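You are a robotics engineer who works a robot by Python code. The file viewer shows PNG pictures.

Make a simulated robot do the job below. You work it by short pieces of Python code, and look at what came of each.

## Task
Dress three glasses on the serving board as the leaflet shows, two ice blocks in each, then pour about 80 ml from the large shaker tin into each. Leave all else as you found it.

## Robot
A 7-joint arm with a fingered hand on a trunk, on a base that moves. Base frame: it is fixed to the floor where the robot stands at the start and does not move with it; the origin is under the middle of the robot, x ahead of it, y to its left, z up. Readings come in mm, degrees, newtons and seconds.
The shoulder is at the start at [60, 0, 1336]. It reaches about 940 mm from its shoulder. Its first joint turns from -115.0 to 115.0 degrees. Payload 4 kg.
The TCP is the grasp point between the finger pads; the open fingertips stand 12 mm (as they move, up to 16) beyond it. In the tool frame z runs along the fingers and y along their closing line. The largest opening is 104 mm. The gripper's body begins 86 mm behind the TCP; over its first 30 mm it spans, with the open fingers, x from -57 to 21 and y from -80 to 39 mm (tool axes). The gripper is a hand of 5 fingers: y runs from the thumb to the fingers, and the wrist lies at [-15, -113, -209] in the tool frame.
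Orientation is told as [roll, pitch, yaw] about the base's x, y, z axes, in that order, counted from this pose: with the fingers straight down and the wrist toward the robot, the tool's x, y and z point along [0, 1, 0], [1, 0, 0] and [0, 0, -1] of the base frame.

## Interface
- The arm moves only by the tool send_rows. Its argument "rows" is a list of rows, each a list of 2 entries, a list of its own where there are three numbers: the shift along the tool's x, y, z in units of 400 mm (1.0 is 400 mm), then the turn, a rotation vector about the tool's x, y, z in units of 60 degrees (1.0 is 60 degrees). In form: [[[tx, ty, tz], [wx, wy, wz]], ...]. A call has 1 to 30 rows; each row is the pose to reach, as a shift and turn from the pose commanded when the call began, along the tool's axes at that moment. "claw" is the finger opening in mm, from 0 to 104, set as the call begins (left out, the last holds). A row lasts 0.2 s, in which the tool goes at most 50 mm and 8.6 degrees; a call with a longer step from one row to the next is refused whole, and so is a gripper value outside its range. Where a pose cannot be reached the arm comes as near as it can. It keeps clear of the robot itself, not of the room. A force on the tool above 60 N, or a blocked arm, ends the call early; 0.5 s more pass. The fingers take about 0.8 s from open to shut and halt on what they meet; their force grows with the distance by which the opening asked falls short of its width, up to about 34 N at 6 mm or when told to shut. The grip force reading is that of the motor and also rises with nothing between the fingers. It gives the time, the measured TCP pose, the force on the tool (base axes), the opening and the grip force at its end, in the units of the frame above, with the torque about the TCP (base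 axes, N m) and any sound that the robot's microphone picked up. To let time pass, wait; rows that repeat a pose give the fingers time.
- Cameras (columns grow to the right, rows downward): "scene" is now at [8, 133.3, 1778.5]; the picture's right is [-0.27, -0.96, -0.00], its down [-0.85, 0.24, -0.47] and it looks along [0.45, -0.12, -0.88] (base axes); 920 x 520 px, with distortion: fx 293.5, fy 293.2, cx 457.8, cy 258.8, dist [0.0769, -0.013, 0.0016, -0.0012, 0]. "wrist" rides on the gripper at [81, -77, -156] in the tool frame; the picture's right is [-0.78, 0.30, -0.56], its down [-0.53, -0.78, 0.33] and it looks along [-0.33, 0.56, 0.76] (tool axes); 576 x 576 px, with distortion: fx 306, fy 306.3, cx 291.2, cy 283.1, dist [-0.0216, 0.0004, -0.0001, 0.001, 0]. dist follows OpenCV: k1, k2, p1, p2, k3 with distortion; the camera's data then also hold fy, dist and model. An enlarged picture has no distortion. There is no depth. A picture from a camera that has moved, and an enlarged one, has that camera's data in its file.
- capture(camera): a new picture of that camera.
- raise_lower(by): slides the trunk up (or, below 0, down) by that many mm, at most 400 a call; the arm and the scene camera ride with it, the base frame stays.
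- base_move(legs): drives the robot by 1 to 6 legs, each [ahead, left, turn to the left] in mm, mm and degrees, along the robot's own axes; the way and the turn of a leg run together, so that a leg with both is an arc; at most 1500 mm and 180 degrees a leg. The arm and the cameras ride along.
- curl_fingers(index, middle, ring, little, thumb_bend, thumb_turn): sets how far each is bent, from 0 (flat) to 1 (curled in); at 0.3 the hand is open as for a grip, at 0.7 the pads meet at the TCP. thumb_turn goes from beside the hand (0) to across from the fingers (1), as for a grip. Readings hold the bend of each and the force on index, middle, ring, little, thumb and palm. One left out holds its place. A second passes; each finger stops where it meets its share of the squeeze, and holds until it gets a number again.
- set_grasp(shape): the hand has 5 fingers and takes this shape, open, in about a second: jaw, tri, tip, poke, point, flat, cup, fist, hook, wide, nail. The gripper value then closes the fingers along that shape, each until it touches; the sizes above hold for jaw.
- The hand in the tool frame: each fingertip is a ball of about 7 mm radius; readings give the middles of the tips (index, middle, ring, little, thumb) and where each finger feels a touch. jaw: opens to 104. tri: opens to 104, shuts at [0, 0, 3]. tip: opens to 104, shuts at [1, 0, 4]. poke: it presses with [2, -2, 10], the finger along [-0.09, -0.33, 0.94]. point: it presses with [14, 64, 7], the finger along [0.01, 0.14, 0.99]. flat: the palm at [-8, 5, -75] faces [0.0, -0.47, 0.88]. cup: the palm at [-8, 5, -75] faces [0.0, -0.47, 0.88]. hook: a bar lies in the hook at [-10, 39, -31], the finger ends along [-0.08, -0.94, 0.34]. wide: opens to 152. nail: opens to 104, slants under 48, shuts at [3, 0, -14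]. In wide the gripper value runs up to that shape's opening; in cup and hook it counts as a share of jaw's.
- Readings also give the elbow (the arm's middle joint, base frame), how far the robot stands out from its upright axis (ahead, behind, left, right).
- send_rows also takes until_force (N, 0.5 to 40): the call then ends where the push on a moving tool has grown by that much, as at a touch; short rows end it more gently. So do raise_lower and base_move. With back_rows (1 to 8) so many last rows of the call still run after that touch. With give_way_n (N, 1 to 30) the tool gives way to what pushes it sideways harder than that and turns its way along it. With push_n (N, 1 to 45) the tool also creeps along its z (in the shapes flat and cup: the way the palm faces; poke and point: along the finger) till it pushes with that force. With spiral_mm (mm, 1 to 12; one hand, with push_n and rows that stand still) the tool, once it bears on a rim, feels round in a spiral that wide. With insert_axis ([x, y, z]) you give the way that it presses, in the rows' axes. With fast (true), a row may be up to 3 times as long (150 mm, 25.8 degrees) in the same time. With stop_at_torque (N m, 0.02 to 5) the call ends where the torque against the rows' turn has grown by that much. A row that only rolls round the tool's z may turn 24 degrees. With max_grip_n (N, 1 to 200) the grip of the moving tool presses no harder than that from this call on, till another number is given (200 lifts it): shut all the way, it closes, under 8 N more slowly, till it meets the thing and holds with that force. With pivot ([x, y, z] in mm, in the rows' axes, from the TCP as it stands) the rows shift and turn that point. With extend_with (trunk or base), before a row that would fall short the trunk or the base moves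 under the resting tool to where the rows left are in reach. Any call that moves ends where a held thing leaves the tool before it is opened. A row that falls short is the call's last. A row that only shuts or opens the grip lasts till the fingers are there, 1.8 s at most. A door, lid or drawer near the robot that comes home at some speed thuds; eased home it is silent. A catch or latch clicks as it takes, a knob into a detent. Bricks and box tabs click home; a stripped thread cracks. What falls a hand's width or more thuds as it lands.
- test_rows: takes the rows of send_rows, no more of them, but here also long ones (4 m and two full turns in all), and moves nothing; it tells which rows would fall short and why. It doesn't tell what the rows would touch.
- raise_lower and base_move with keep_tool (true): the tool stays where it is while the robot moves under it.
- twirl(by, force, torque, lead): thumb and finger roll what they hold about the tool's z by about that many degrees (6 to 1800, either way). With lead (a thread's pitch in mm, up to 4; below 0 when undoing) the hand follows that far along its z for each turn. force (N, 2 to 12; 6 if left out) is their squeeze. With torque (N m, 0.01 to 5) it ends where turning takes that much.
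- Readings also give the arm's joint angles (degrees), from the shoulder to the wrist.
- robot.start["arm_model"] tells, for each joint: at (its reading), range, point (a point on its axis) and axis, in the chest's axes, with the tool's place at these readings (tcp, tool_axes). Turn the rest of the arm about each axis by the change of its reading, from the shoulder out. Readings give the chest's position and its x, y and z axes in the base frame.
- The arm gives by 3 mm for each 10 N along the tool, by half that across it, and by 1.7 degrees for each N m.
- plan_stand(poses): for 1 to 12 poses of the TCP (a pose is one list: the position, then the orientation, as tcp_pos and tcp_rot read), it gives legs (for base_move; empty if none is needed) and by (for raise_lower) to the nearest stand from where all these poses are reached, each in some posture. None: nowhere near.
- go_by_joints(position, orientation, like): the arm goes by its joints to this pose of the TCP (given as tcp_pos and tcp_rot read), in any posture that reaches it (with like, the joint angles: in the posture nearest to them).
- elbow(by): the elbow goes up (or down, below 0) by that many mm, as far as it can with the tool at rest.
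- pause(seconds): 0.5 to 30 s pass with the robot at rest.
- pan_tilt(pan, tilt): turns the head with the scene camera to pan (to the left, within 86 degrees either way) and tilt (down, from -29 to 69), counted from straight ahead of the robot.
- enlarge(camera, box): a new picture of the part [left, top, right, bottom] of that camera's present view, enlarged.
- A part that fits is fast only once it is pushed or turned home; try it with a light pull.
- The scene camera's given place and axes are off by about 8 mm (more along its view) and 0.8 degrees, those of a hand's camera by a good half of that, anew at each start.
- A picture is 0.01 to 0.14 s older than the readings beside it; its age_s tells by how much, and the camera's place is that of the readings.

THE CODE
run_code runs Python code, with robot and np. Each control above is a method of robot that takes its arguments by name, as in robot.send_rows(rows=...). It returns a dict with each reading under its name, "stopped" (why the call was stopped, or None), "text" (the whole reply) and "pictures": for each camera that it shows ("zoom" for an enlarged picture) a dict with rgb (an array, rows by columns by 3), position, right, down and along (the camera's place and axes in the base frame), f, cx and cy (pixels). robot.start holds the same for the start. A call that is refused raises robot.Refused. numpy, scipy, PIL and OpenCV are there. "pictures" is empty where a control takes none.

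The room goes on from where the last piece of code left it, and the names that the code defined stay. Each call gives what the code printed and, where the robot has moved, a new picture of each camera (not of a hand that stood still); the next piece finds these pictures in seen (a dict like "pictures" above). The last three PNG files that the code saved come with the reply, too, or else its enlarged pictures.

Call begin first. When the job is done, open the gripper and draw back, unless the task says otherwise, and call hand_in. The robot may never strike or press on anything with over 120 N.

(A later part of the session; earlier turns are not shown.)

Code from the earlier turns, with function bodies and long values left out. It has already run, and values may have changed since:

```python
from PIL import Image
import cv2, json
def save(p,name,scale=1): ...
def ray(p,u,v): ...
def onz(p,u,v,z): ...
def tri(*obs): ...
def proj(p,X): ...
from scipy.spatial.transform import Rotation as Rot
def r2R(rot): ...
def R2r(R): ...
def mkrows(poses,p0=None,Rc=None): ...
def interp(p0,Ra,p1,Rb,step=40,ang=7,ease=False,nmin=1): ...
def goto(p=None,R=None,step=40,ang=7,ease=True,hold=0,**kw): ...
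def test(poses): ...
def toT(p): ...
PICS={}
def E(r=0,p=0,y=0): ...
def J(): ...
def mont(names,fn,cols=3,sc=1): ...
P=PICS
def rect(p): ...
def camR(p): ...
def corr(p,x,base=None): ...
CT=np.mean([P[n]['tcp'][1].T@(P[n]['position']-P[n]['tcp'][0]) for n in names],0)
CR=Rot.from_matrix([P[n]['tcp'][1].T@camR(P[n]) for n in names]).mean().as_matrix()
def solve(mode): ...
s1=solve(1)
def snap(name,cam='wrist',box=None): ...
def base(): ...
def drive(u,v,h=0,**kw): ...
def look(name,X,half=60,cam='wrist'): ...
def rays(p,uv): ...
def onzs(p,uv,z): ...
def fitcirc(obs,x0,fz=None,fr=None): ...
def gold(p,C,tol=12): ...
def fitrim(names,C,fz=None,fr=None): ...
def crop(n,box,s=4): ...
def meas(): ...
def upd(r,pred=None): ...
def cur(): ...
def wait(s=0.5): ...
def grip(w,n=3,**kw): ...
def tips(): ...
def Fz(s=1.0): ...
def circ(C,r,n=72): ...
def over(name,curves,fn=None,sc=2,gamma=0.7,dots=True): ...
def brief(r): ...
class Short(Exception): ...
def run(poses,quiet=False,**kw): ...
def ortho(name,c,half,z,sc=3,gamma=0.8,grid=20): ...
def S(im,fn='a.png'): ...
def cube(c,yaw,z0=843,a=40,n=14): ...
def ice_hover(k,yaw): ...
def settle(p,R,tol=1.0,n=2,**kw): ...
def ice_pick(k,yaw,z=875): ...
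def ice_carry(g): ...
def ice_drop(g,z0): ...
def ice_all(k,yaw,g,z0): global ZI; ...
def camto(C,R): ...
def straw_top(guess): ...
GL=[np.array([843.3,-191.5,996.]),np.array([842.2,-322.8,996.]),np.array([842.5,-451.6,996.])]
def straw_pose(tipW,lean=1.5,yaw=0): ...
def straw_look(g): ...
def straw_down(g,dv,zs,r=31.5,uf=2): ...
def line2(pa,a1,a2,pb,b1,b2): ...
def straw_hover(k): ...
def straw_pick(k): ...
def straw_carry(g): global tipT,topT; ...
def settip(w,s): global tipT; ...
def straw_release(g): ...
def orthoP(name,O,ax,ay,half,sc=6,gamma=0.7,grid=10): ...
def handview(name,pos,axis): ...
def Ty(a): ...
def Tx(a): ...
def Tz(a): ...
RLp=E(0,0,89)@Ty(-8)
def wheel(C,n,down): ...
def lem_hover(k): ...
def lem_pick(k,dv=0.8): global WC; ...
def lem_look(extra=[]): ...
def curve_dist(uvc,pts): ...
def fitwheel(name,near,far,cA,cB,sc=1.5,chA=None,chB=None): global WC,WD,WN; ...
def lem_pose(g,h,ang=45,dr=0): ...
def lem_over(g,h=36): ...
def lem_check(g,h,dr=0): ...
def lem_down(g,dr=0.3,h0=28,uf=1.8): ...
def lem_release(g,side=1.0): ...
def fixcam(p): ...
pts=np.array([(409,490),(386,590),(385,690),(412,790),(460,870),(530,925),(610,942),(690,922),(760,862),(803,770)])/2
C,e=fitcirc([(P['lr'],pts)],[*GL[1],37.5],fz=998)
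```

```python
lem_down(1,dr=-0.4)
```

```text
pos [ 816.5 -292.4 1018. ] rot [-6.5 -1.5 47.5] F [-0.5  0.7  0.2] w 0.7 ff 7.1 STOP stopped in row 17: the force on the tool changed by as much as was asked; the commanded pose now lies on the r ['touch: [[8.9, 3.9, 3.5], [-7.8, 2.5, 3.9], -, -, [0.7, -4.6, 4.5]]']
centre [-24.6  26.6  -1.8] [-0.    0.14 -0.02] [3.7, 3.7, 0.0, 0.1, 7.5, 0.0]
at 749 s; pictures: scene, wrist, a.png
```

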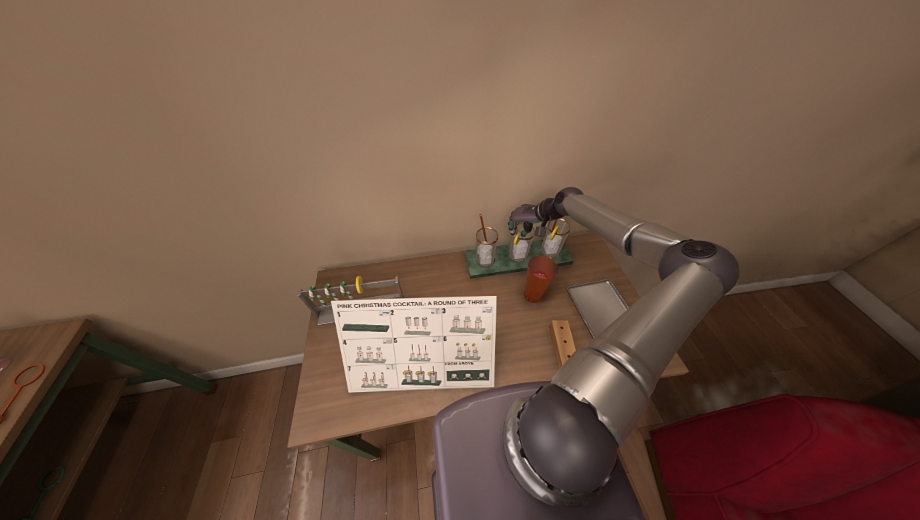

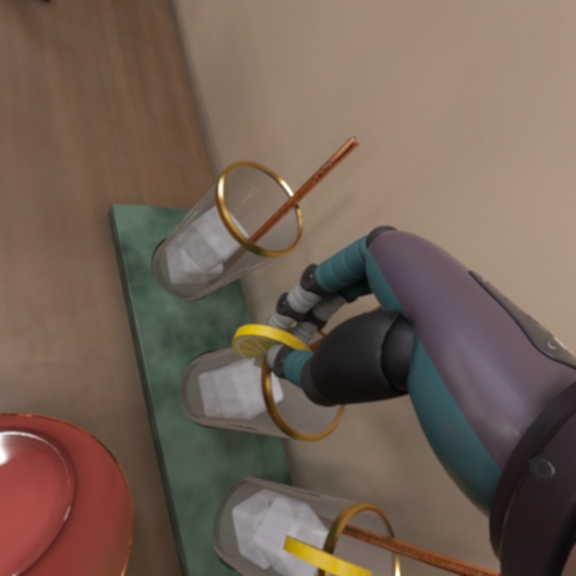

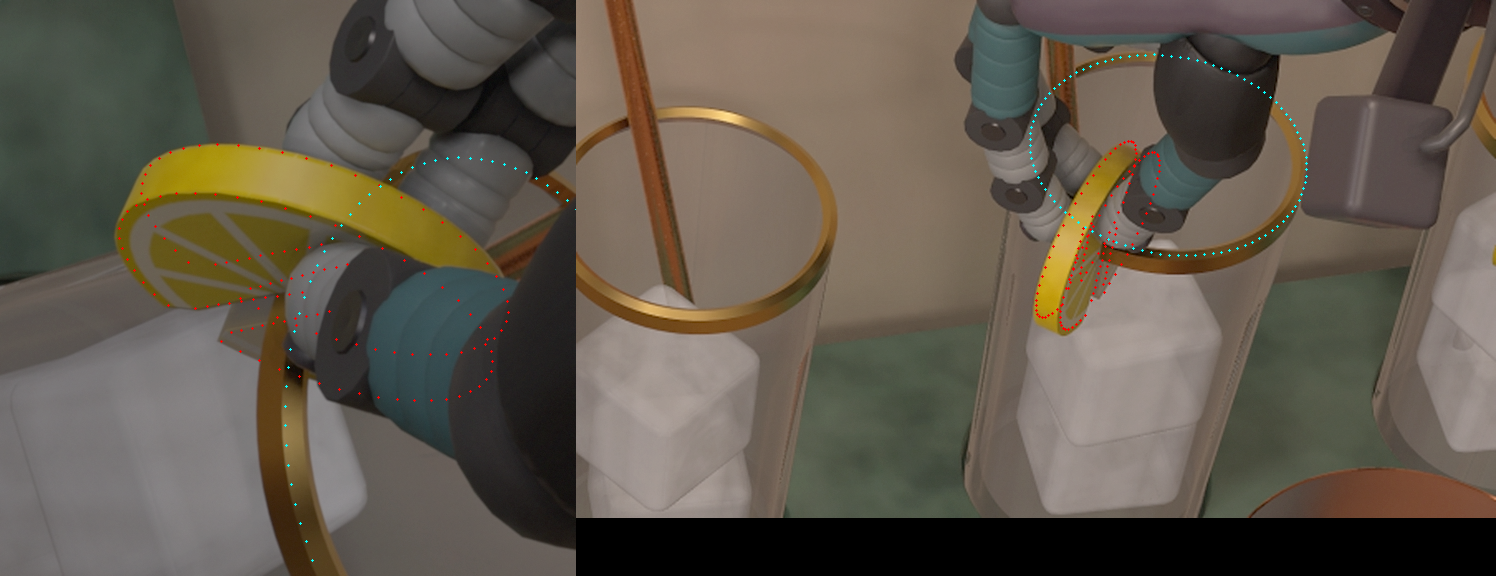

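```python
lem_release(1,side=0)
p,R=cur(); goto([770,p[1],1150],quiet=True); goto([740,140,1160],RLp,quiet=True)
im=lem_hover(0); S(cv2.resize(im,None,fx=.7,fy=.7),'b.png')
```

```text
[ 0.03  0.02 -0.04]
pos [ 815.3 -291.4 1017.7] rot [-6.5 -1.5 47.5] F [0.2 0.1 0.7] w 1.2 ff 6.4 STOP stopped in row 3: the force on the tool changed by as much as was asked; the commanded pose now lies on the ro ['touch: [[8.8, 2.8, 3.6], [-10.0, 2.6, 3.7], -, -, [-0.2, -4.1, 2.7]]']
centre [-25.6  27.4  -2.1] [-0.35 -0.18  0.41]
pos [ 814.9 -291.6 1018. ] rot [-6.5 -1.5 47.5] F [-0.6  0.2  0. ] w 15.7 ff 0.0  ['mean force: [-0.04, 0.0, 0.0]']
   tips [[9.2, 16.3, 4.3], [-8.6, 15.9, 4.3], [-26.1, -6.9, -55.1], [-36.0, -8.8, -61.7], [0.7, -16.5, 3.3]] ff [0.0, 0.0, 0.1, 0.0, 0.0, 0.1]
joints [5.4, 77.4, 61.5, 75.4, -50.3, 31.2, -42.3] elbow [ 552. -157. 1387.] trunk [-888.0, 102.0]
[ 718.99868953  242.63721481 1036.13393193] [[9.2, 14.1, 3.8], [-8.7, 14.9, 4.0], [-26.1, -6.9, -55.1], [-36.0, -8.8, -61.7], [0.4, -15.7, 2.5]]
at 768 s; pictures: scene, wrist, a.png, b.png
```

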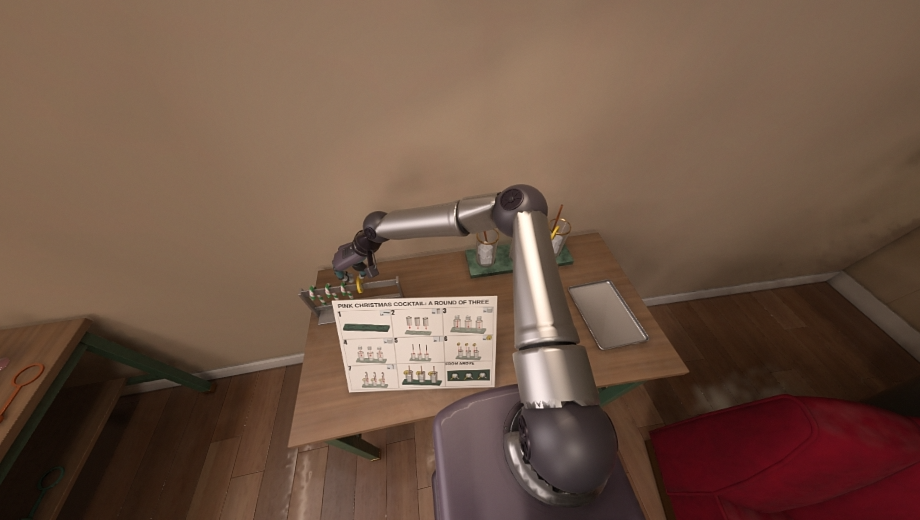

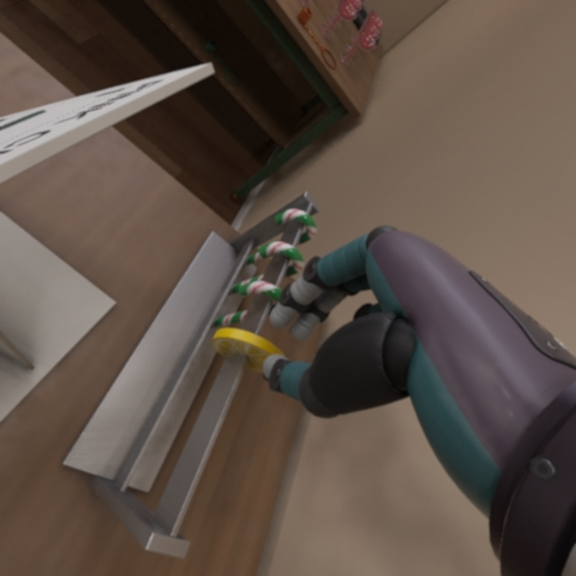

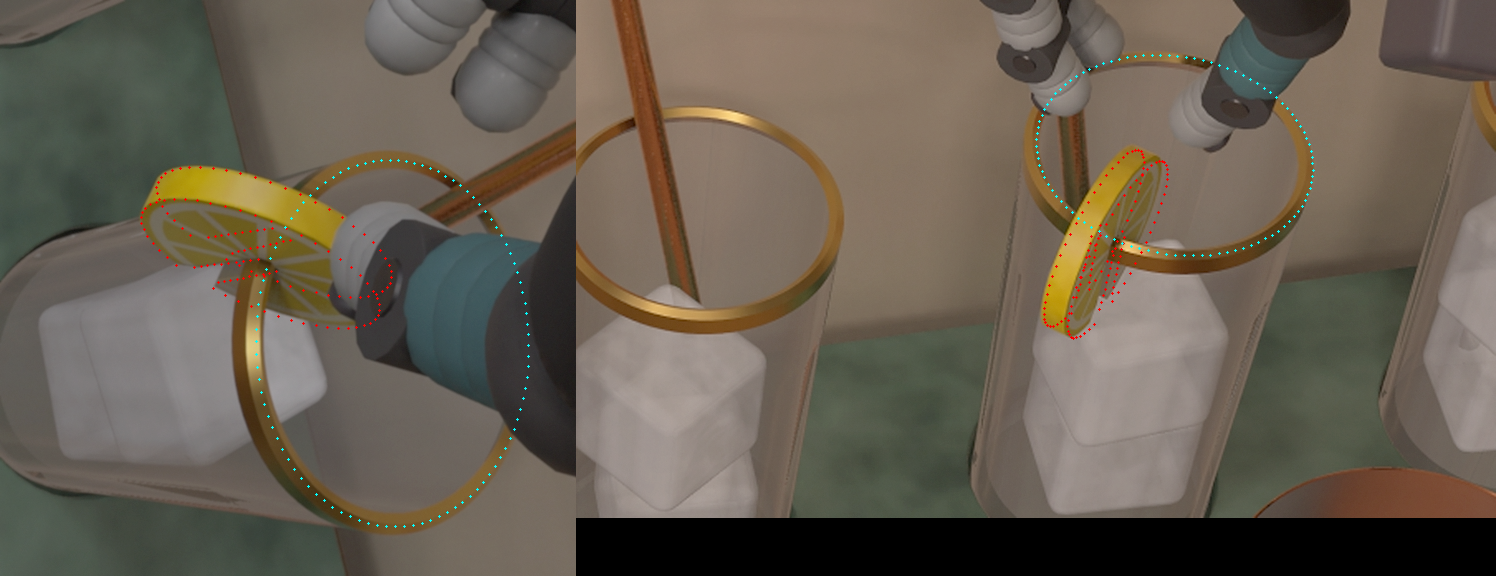

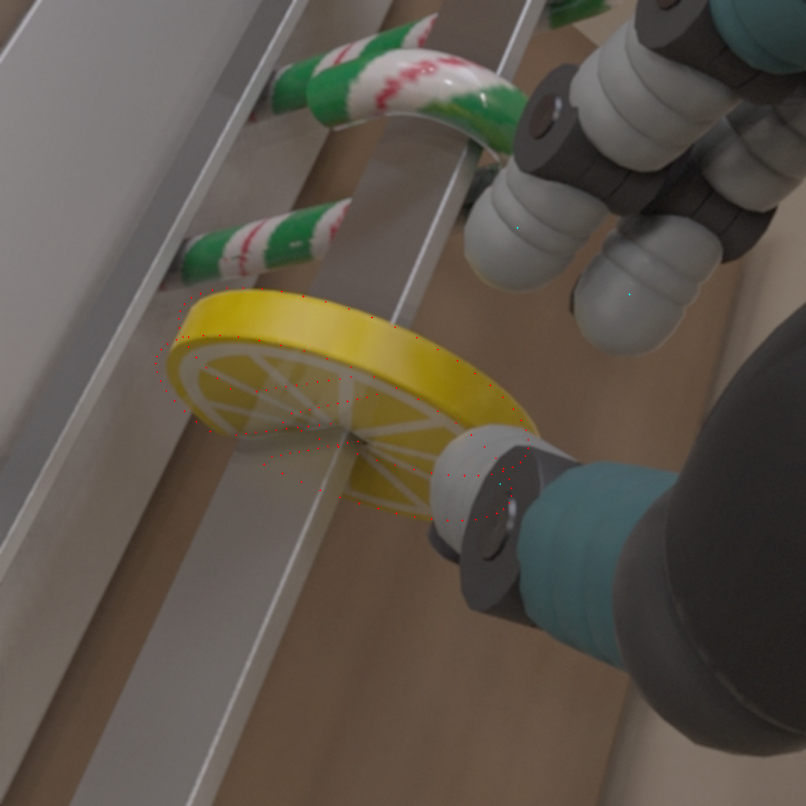

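```python
WD=Ty(8)@np.array([0,0,1.]); WN=np.array([0,1.,0])
S(lem_pick(0,dv=0.3))
```

```text
pos [ 719.2  243.3 1008.1] rot [-8.   0.1 89. ] F [-0.7 -0.4 -0.5] w 13.6 ff 0.0  
pos [ 719.3  243.5 1008.1] rot [-8.   0.2 88.9] F [-0.5  0.2 -0.6] w 1.6 ff 6.9  ['mean force: [0.02, 0.08, 0.29]', 'touch: [[9.1, 3.6, 3.9], [-9.4, 3.1, 4.0], -, -, [-0.1, -2.9, 3.0]]']
   tips [[9.0, 7.2, 4.0], [-9.1, 8.0, 3.7], [-25.0, -6.2, -63.8], [-35.9, -6.8, -68.8], [-0.1, -8.5, 2.5]] ff [3.7, 3.9, 0.0, 0.1, 7.6, 0.1]
WC [ 0.30583488 -0.15       21.44600195]
pos [ 719.3  243.5 1053.2] rot [-8.   0.3 88.9] F [ 0.2 -0.3  0.6] w 0.2 ff 6.7  ['touch: [[9.1, 3.4, 3.8], [-8.1, 2.2, 3.1], -, -, [0.5, -4.5, 3.9]]']
[3.8, 3.3, 0.0, 0.1, 7.1, 0.1] [[9.0, 7.2, 4.0], [-7.9, 7.6, 3.3], [-24.7, -3.3, -65.1], [-37.2, -6.1, -70.6], [-0.1, -8.5, 2.5]]
at 776 s; pictures: scene, wrist, a.png
```

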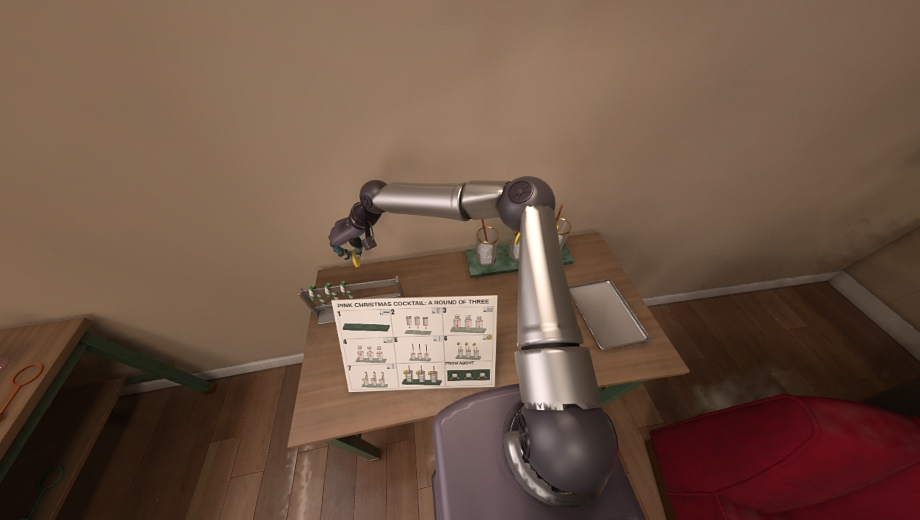

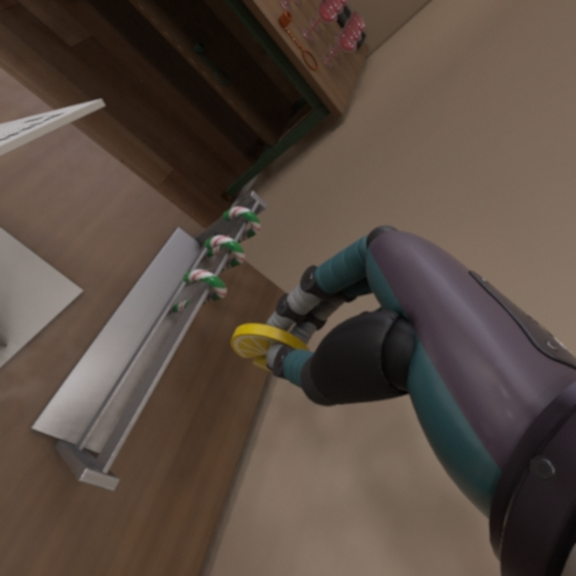

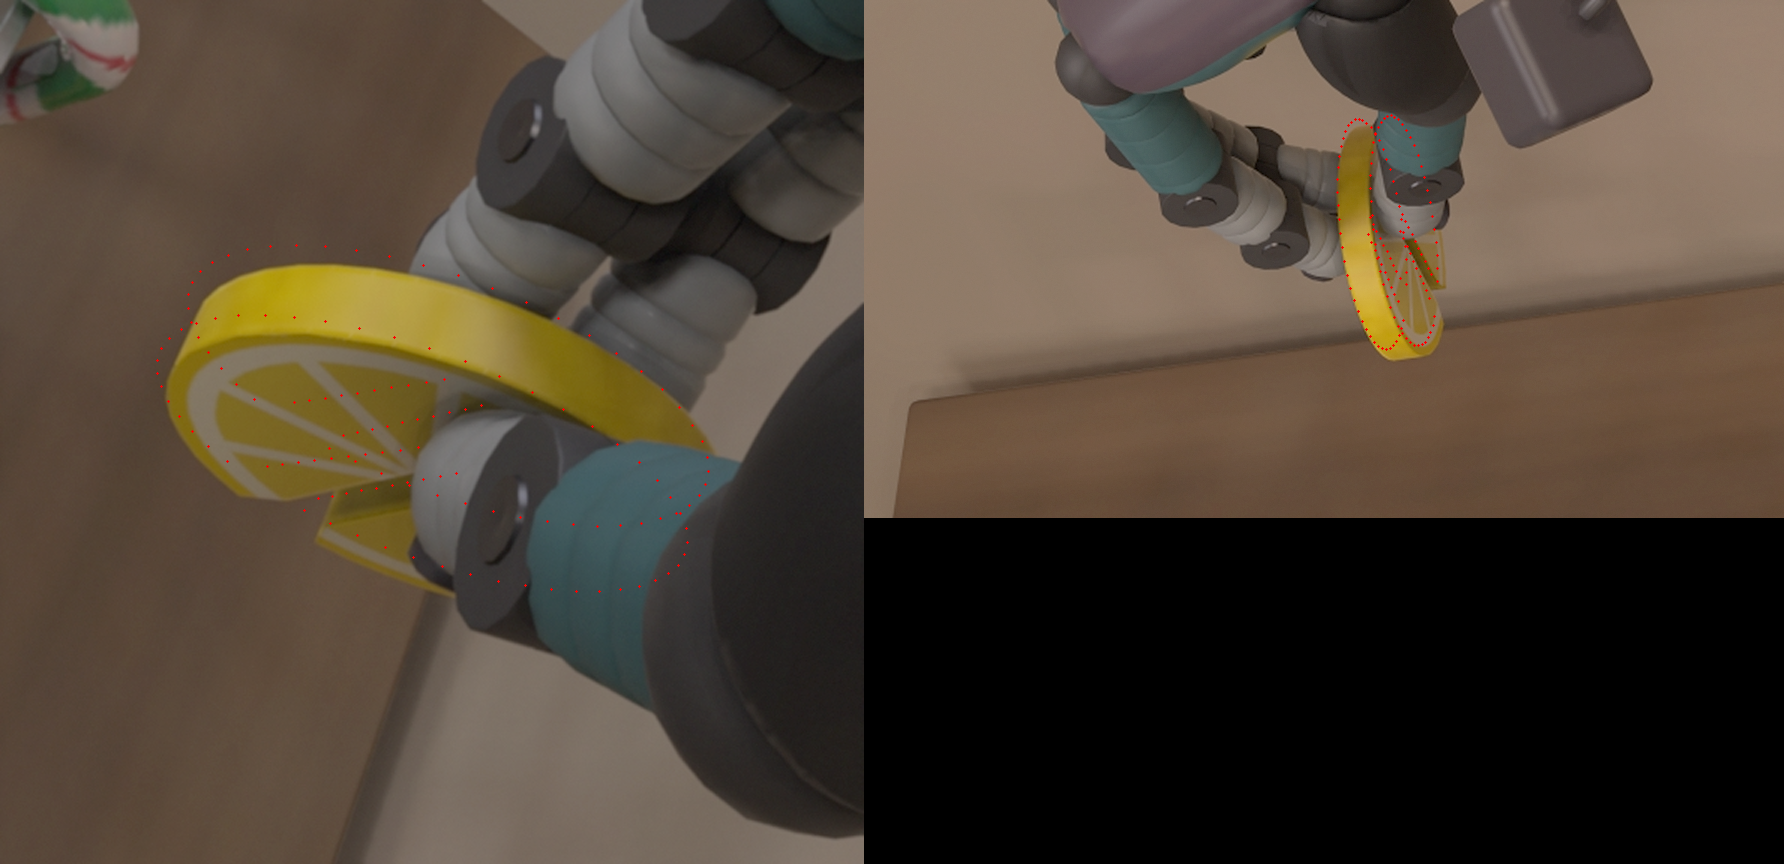

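```python
fitwheel('lw',[(166,398),(182,355),(226,337),(282,333),(357,343),(437,365),(517,395),(186,449),(372,572),(450,597)],[(206,296),(246,272),(306,264),(396,273),(486,297),(570,332),(650,384),(712,448)],(236,493),(315,541),chA=(283,501),chB=(331,523))
lem_over(0)
```

```text
x [-1.56 -2.05 -1.31  1.41 -1.54  0.63 26.88] rms 1.29 mouth [ 1.4 -2.6 46.5]
[ 815.3 -161.4 1050.9] [-6.5 -1.3 45.8]
joints [46.9, 72.0, 58.4, 82.1, -46.3, 26.3, -37.8] elbow [ 440. -368. 1418.] trunk [-888.0, 102.0]
[ 815.82836963 -161.45373314 1051.21452288] [3.3, 3.2, 0.0, 0.0, 6.7, 0.0]
(array([ 847.3, -192.5,  996. ,   37.6]), 2.76, 1)
at 786 s; pictures: scene, wrist, a.png
```

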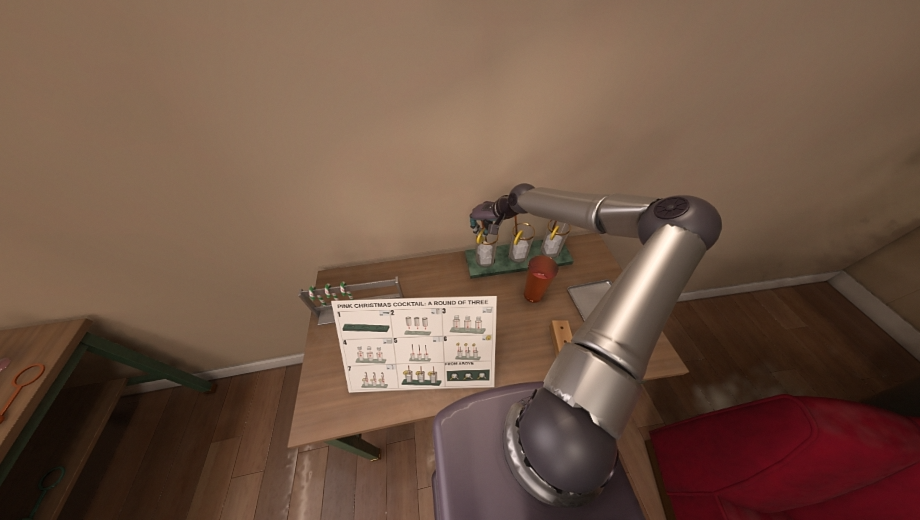

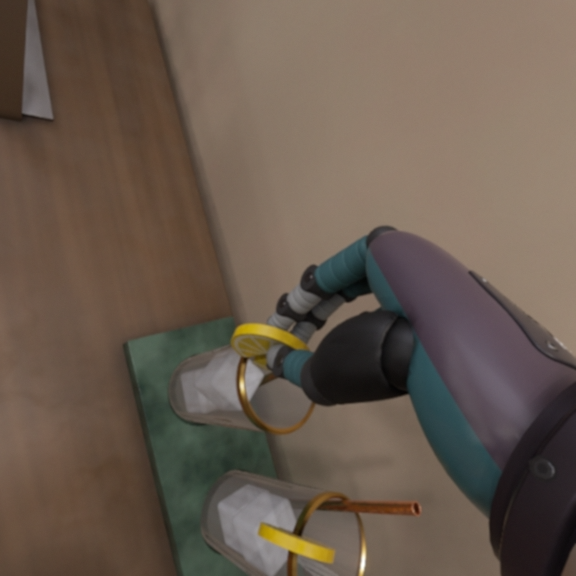

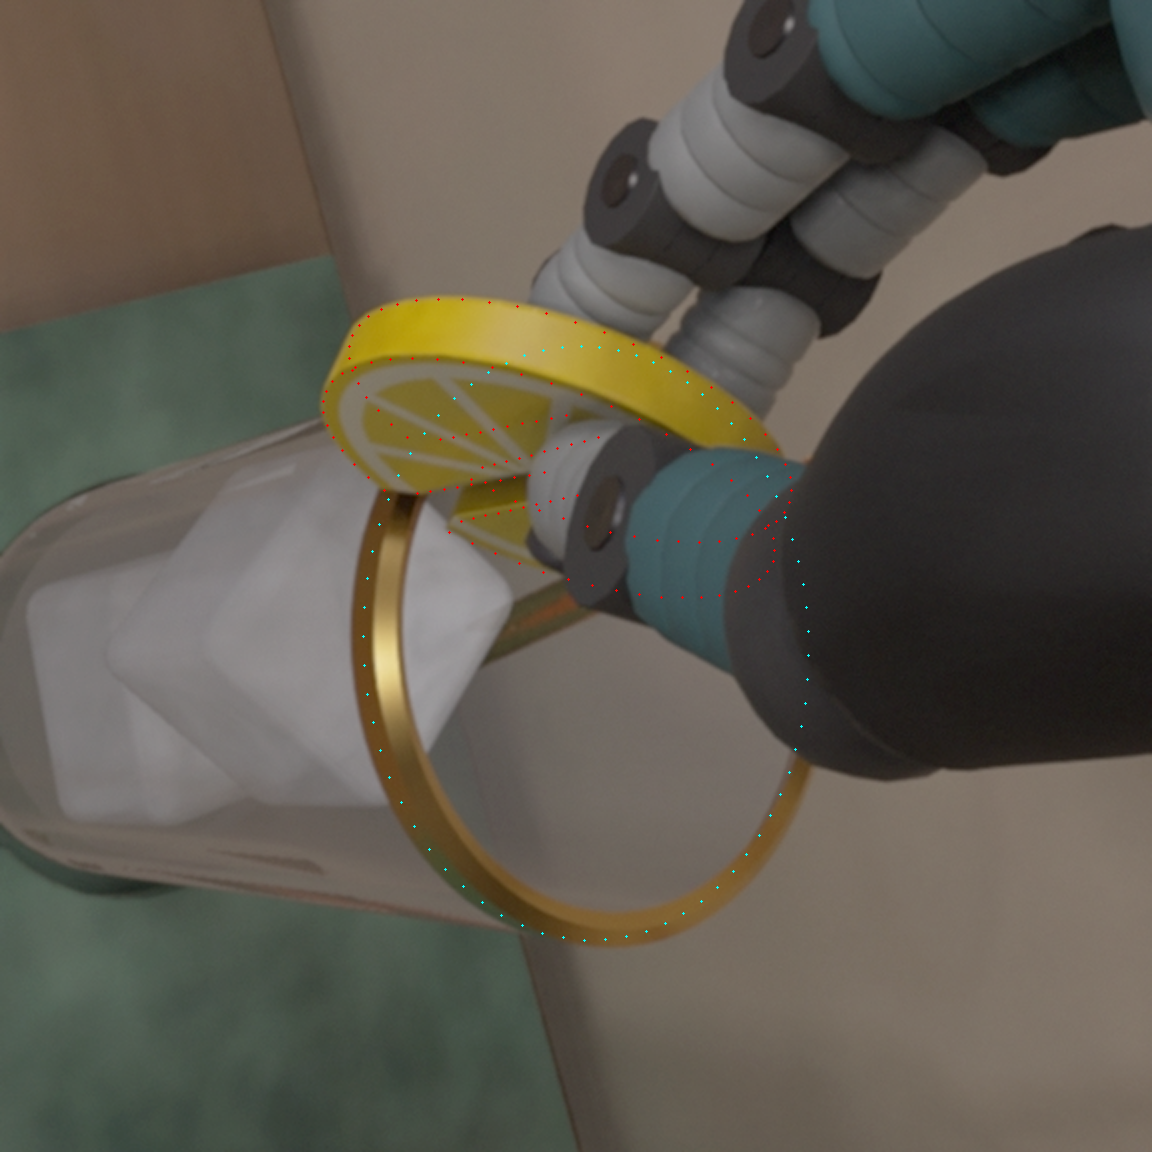

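```python
pts=np.array([(404,505),(387,590),(388,690),(415,785),(465,862),(535,913),(610,928),(690,908),(758,850),(800,770)])/2
C,e=fitcirc([(P['lr'],pts)],[*GL[0],37.5],fz=998); print(C,e); GL[0][:2]=C[:2]+[-0.3,0.3]
lem_check(0,30)
```

```text
[ 846.1 -191.9  998.    37.4] 0.14
pos [ 818.  -161.5 1044.6] rot [-6.5 -1.3 45.8] F [-0.1 -0.2  0.3] w 0.6 ff 6.8  ['touch: [[9.1, 3.3, 3.7], [-7.8, 3.0, 4.4], -, -, [-0.2, -3.9, 4.4]]']
[3.4, 3.3, 0.0, 0.0, 6.7, 0.1] [ 0.46 -0.05 -0.25]
at 788 s; pictures: scene, wrist, a.png
```

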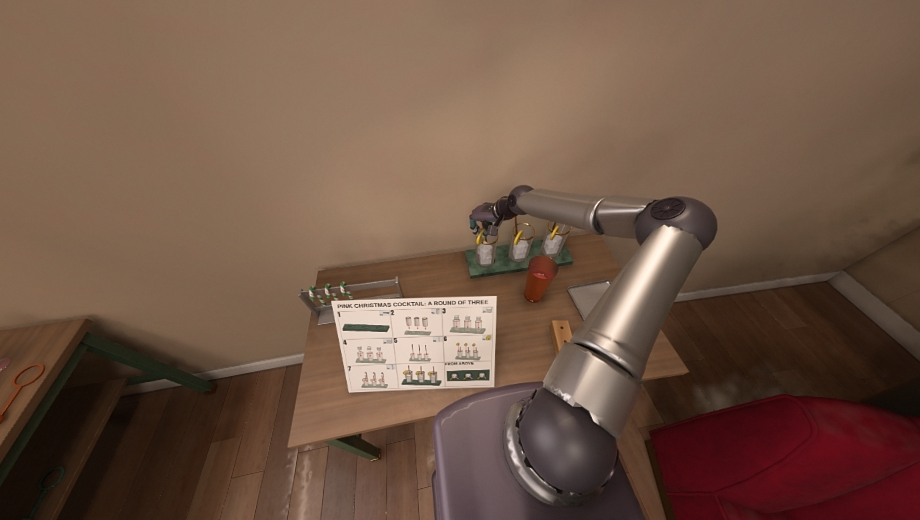

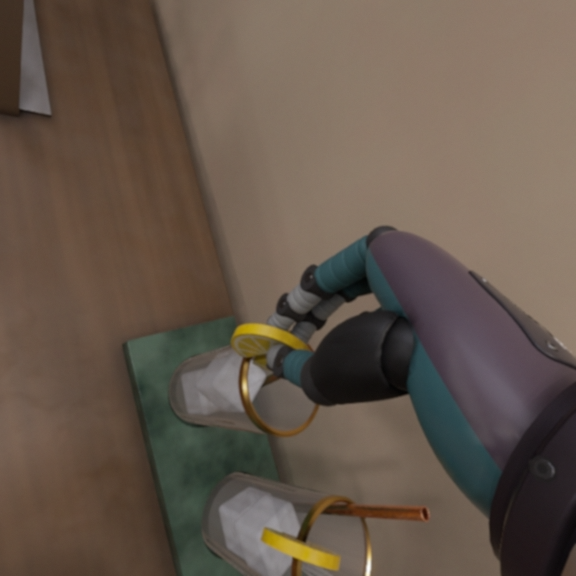

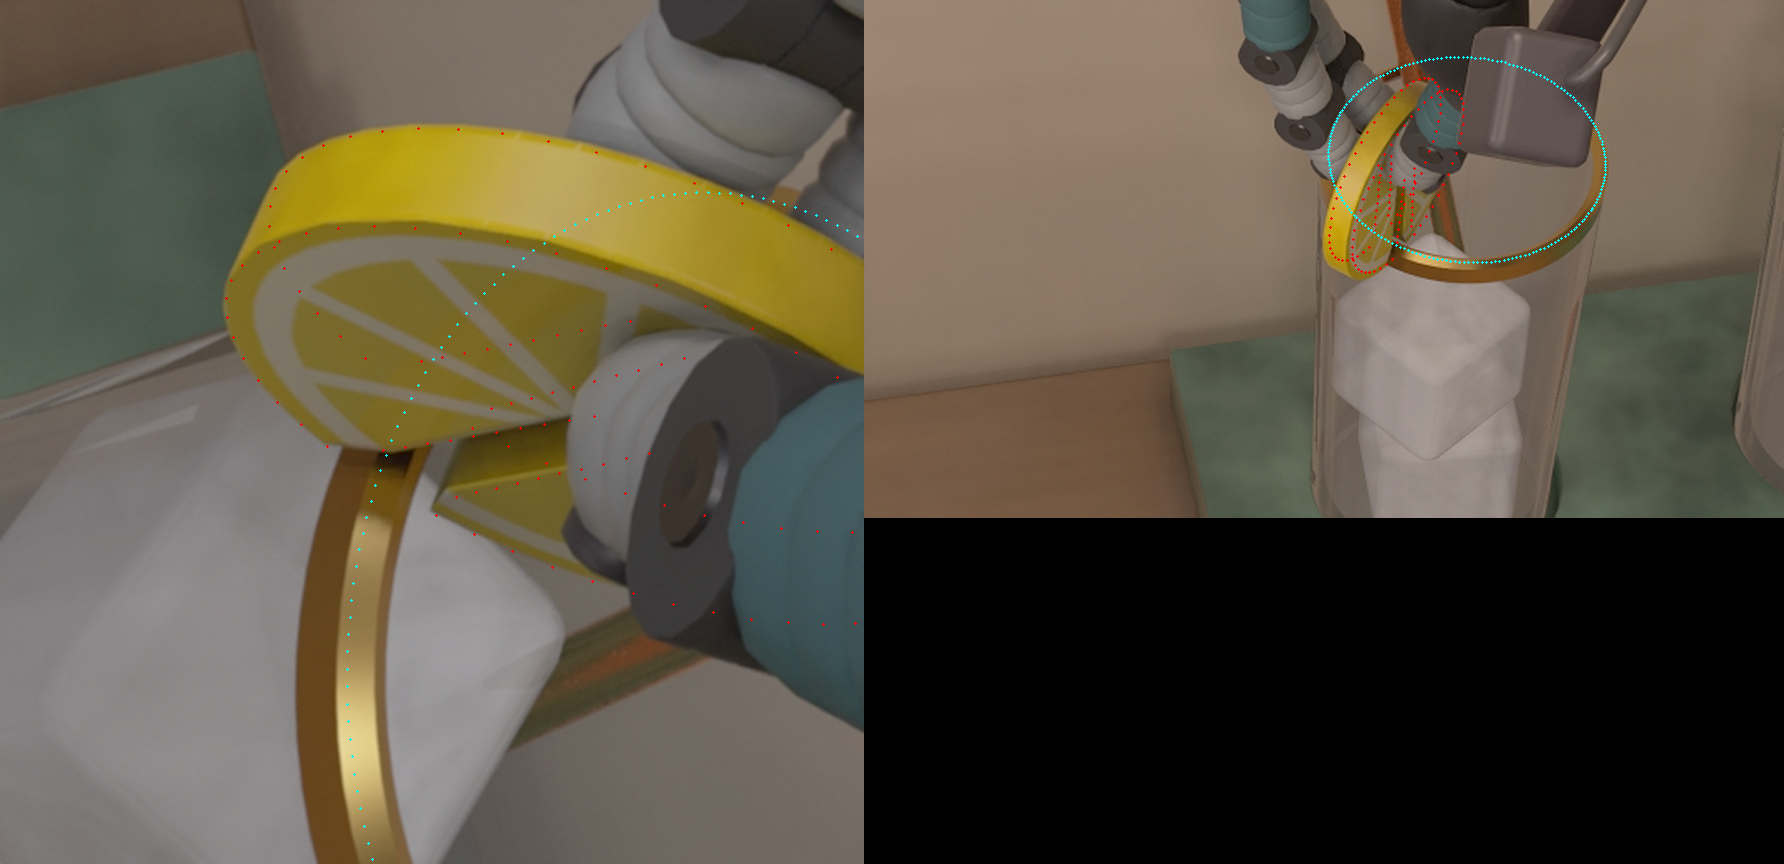

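```python
lem_down(0,dr=-0.2)
```

```text
pos [ 818.4 -161.9 1016.6] rot [-6.5 -1.3 45.8] F [ 0.7 -0.6  0.6] w 0.6 ff 7.0 STOP stopped in row 16: the force on the tool changed by as much as was asked; the commanded pose now lies on the r ['touch: [[9.4, 2.6, 3.2], [-8.9, 2.8, 4.5], -, -, [0.3, -4.2, 3.4]]']
centre [-25.7  25.8  -1.8] [-0.02 -0.04  0.04] [3.3, 4.0, 0.1, 0.0, 7.3, 0.0]
at 792 s; pictures: scene, wrist, a.png
```

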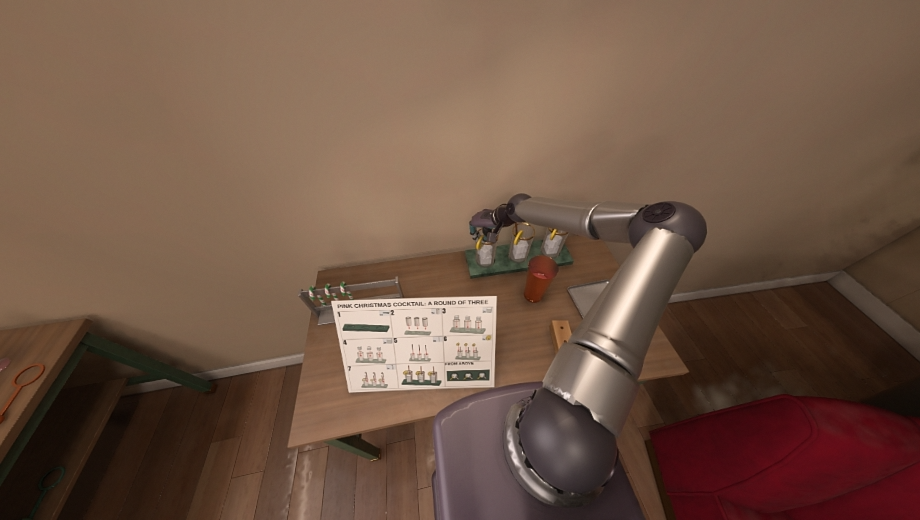

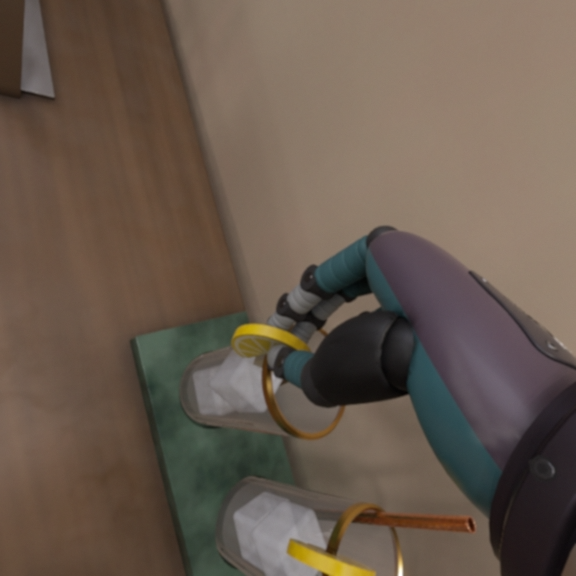

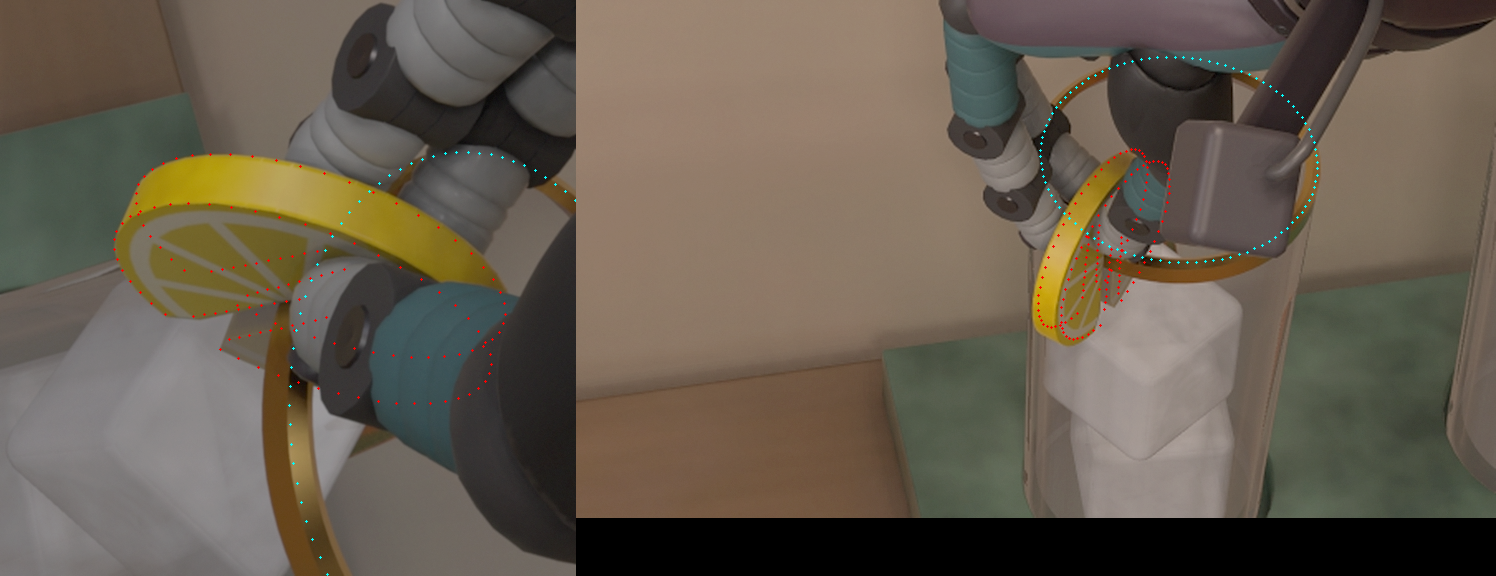

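```python
lem_release(0,side=0)
p,R=cur(); goto([770,p[1],1150],quiet=True); goto([770,0,1160],E(0,0,70),quiet=True)
drive(150,-20)
Rv=Rot.from_euler('x',25,degrees=True).as_matrix()@E(0,0,80)
T=camto([735,80,1140],Rv); print(T, test([(T,Rv)]))
goto(T+[0,0,70],Rv,quiet=True); goto(T,Rv); J(); wait(); look('n0',[730,290,935],85)
S(orthoP('n0',[723.5,292,989.7],[1,0,0],[0,0,1],(60,130),sc=4,grid=10)[:,:],'b.png'); save(P['n0'],'c.png',1.5)
```

```text
[-0.14  0.15 -0.24]
pos [ 818.5 -162.1 1016.5] rot [-6.5 -1.3 45.8] F [-1.3  0.1  0.8] w 1.2 ff 6.7 STOP stopped in row 4: the force on the tool changed by as much as was asked; the commanded pose now lies on the ro ['touch: [[8.5, 2.6, 4.3], [-8.6, 3.2, 4.3], -, -, [0.1, -3.9, 2.6]]']
centre [-25.6  25.6  -1.9] [-0.01  0.22  0.63]
pos [ 818.6 -162.1 1016.6] rot [-6.5 -1.3 45.8] F [ 0.6 -0.5  0.8] w 15.5 ff 0.1  ['mean force: [0.01, 0.08, 0.4]']
   tips [[8.9, 14.8, 3.7], [-9.4, 14.5, 3.9], [-24.6, -6.4, -56.4], [-36.0, -8.1, -62.0], [-0.3, -17.1, 3.1]] ff [0.1, 0.0, 0.0, 0.1, 0.0, 0.0]
pos [ 770.9  105.2 1161.4] rot [ 0.  -0.4 69.3] F [-0.3  0.9 -0.1] w 15.4 ff 0.1  
base (array([151.8, -21.5]), -0.4)
[ 828.55092082  202.7688496  1025.24827241] every row is in reach
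fingertips at the last pose, as now bent (base frame): [[660.0, 539.0, 1028.0], [677.0, 543.0, 1027.0], [707.0, 505.0, 1071.0], [720.0, 505.0, 1075.0], [675.0, 512.0, 1015.0]]
pos [ 828.1  202.9 1024.9] rot [  4.4 -24.6  79.1] F [-0.5  0.2 -0.6] w 15.4 ff 0.1  
joints [24.4, 100.7, 82.6, 53.7, -30.8, 51.6, -78.9] elbow [ 525. -160. 1240.] trunk [-888.0, 102.0]
at 809 s; pictures: scene, wrist, a.png, b.png, c.png
```

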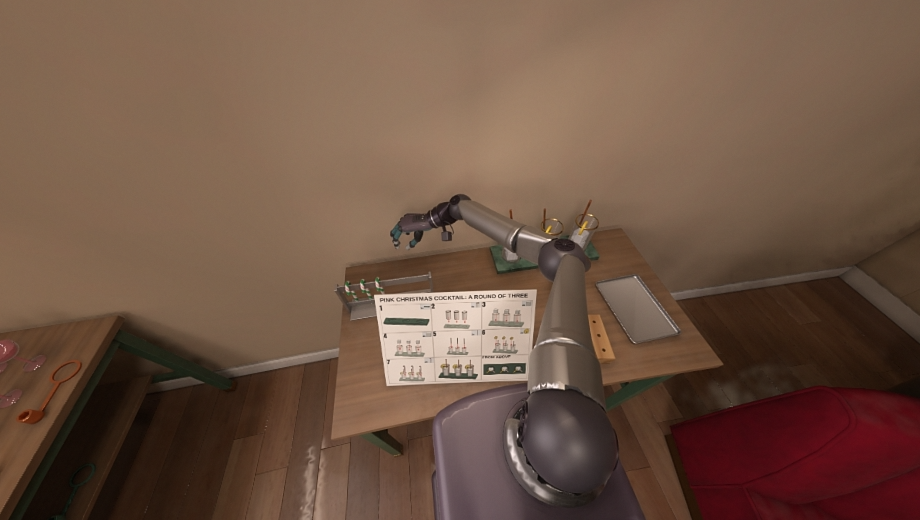

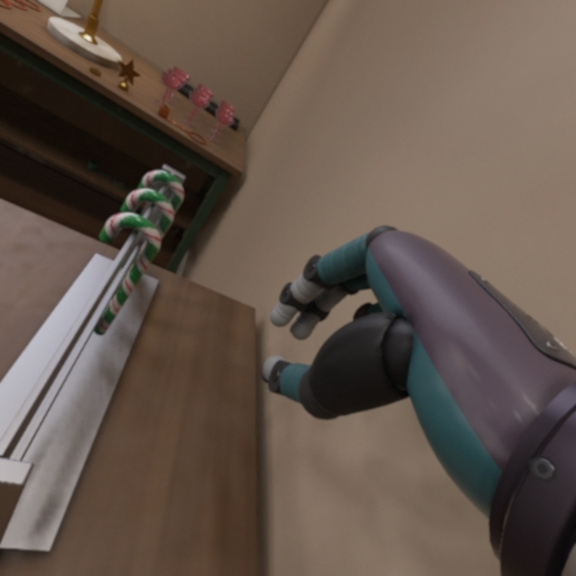

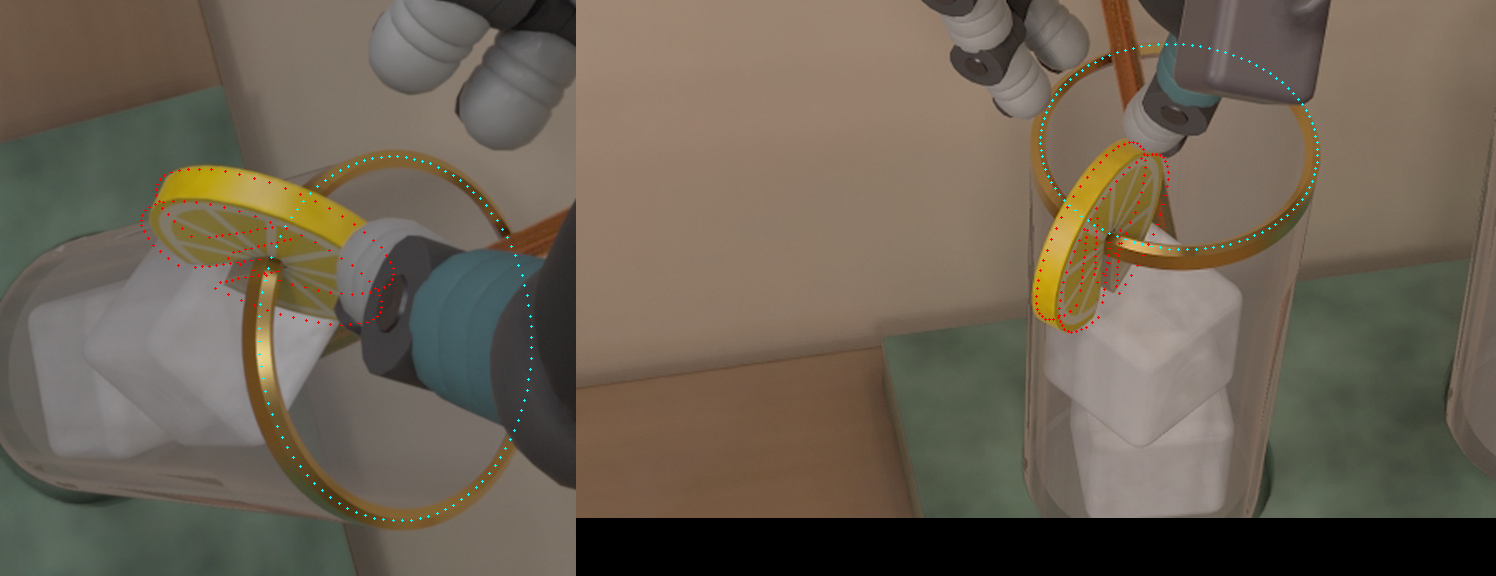

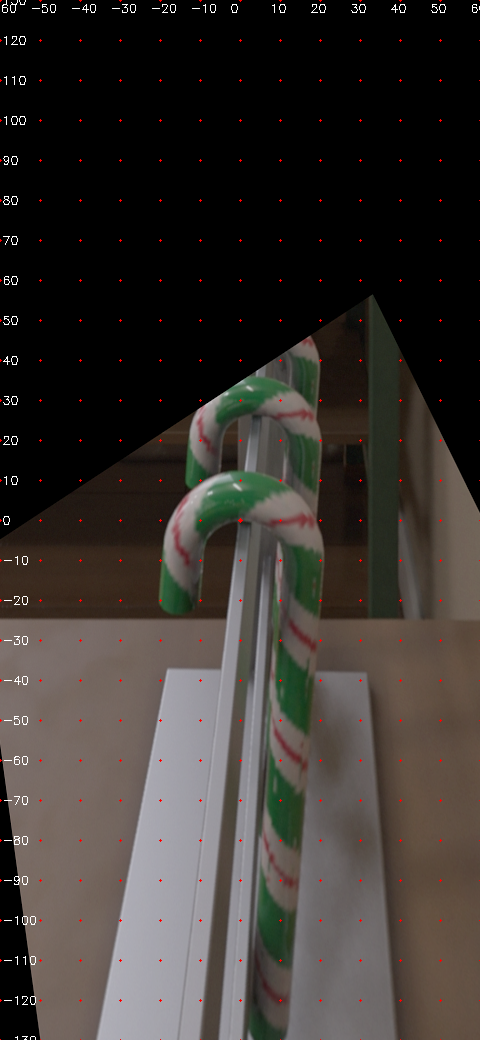

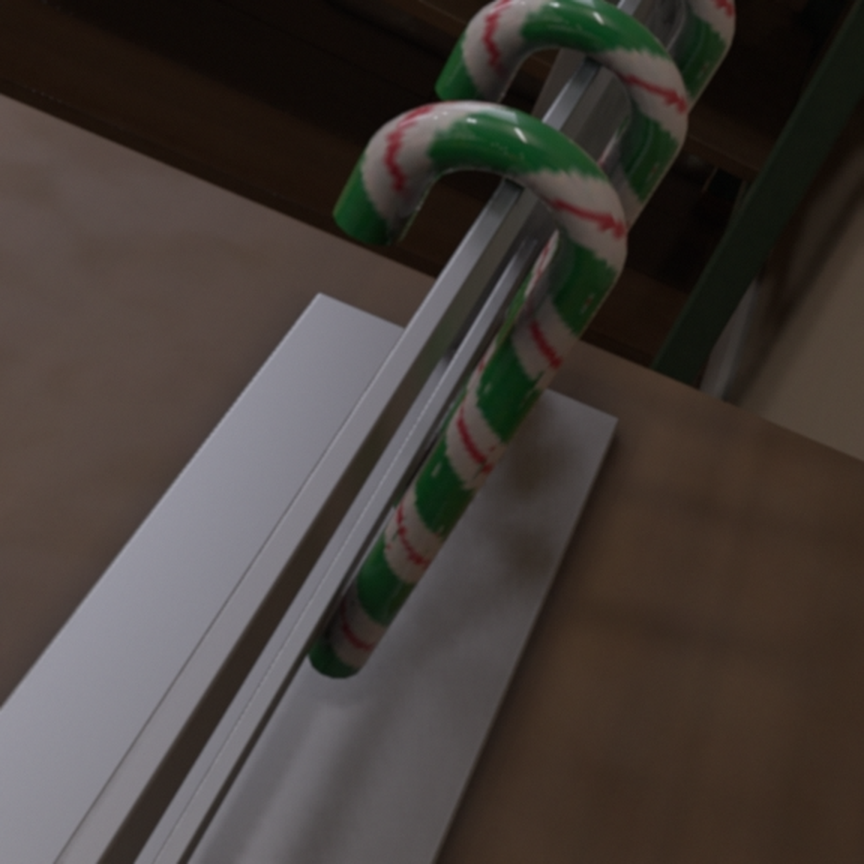

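```python
print(cur()); print(J()); print(base())
print(list(PICS.keys())[-30:])
```

```text
(array([ 828.0031683 ,  202.92113206, 1024.80481735]), array([[-0.98512058,  0.17183342,  0.00327472],
       [ 0.15707884,  0.89247381,  0.42286729],
       [ 0.06974013,  0.41708966, -0.90618571]]))
joints [24.4, 100.7, 82.6, 53.7, -30.8, 51.6, -78.9] elbow [ 525. -160. 1240.] trunk [-888.0, 102.0]
None
(array([151.8, -21.3]), -0.4)
['ih2', 'id', 'iv', 't2', 't1', 't0', 'sa', 'sb', 'sh', 'sh0', 'sw', 'ss', 'ss2', 'l0f', 'l0', 'l0c', 'l1f', 'l1', 'l1c', 'l2f', 'l2', 'l2c', '_s', 'hx', 'hy', 'lh', 'lw', 'ls', 'lr', 'n0']
at 809 s; pictures: none, as the robot has not moved
```

```python
snap('n1'); 
im=over('n1',[np.array([[720.1+ (v-133)*4.7/279,v,989.7] for v in range(133,413,10)])],sc=2); Image.fromarray(im).save('a.png')
print([k for k in PICS.keys()])
```

```text
['w0', 's0', 'w1', 'w2', 'w3', 'sR', 'w4', 'c0', 'c1', 'c2', 'c3', 'c4', 'c5', 'c6', 'c7', 'c8', 'z', 'b0', '_tmp', 'b1', 'b2f', 'b2', 'g2a', 'b3f', 'b3', 'g3a', 'g3b', 'g3c', 'g3pre', 'h0', 'h1', 'p0', 'p1', 'q0', 'g2c', '_f', 'k0f', 'k0', 'k1f', 'k1', 'g1c', 'i0f', 'i0', 'i1f', 'i1', 'i2f', 'i2', 'is', 'ih', 'ih2', 'id', 'iv', 't2', 't1', 't0', 'sa', 'sb', 'sh', 'sh0', 'sw', 'ss', 'ss2', 'l0f', 'l0', 'l0c', 'l1f', 'l1', 'l1c', 'l2f', 'l2', 'l2c', '_s', 'hx', 'hy', 'lh', 'lw', 'ls', 'lr', 'n0', 'n1']
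at 809 s; pictures: a.png
```

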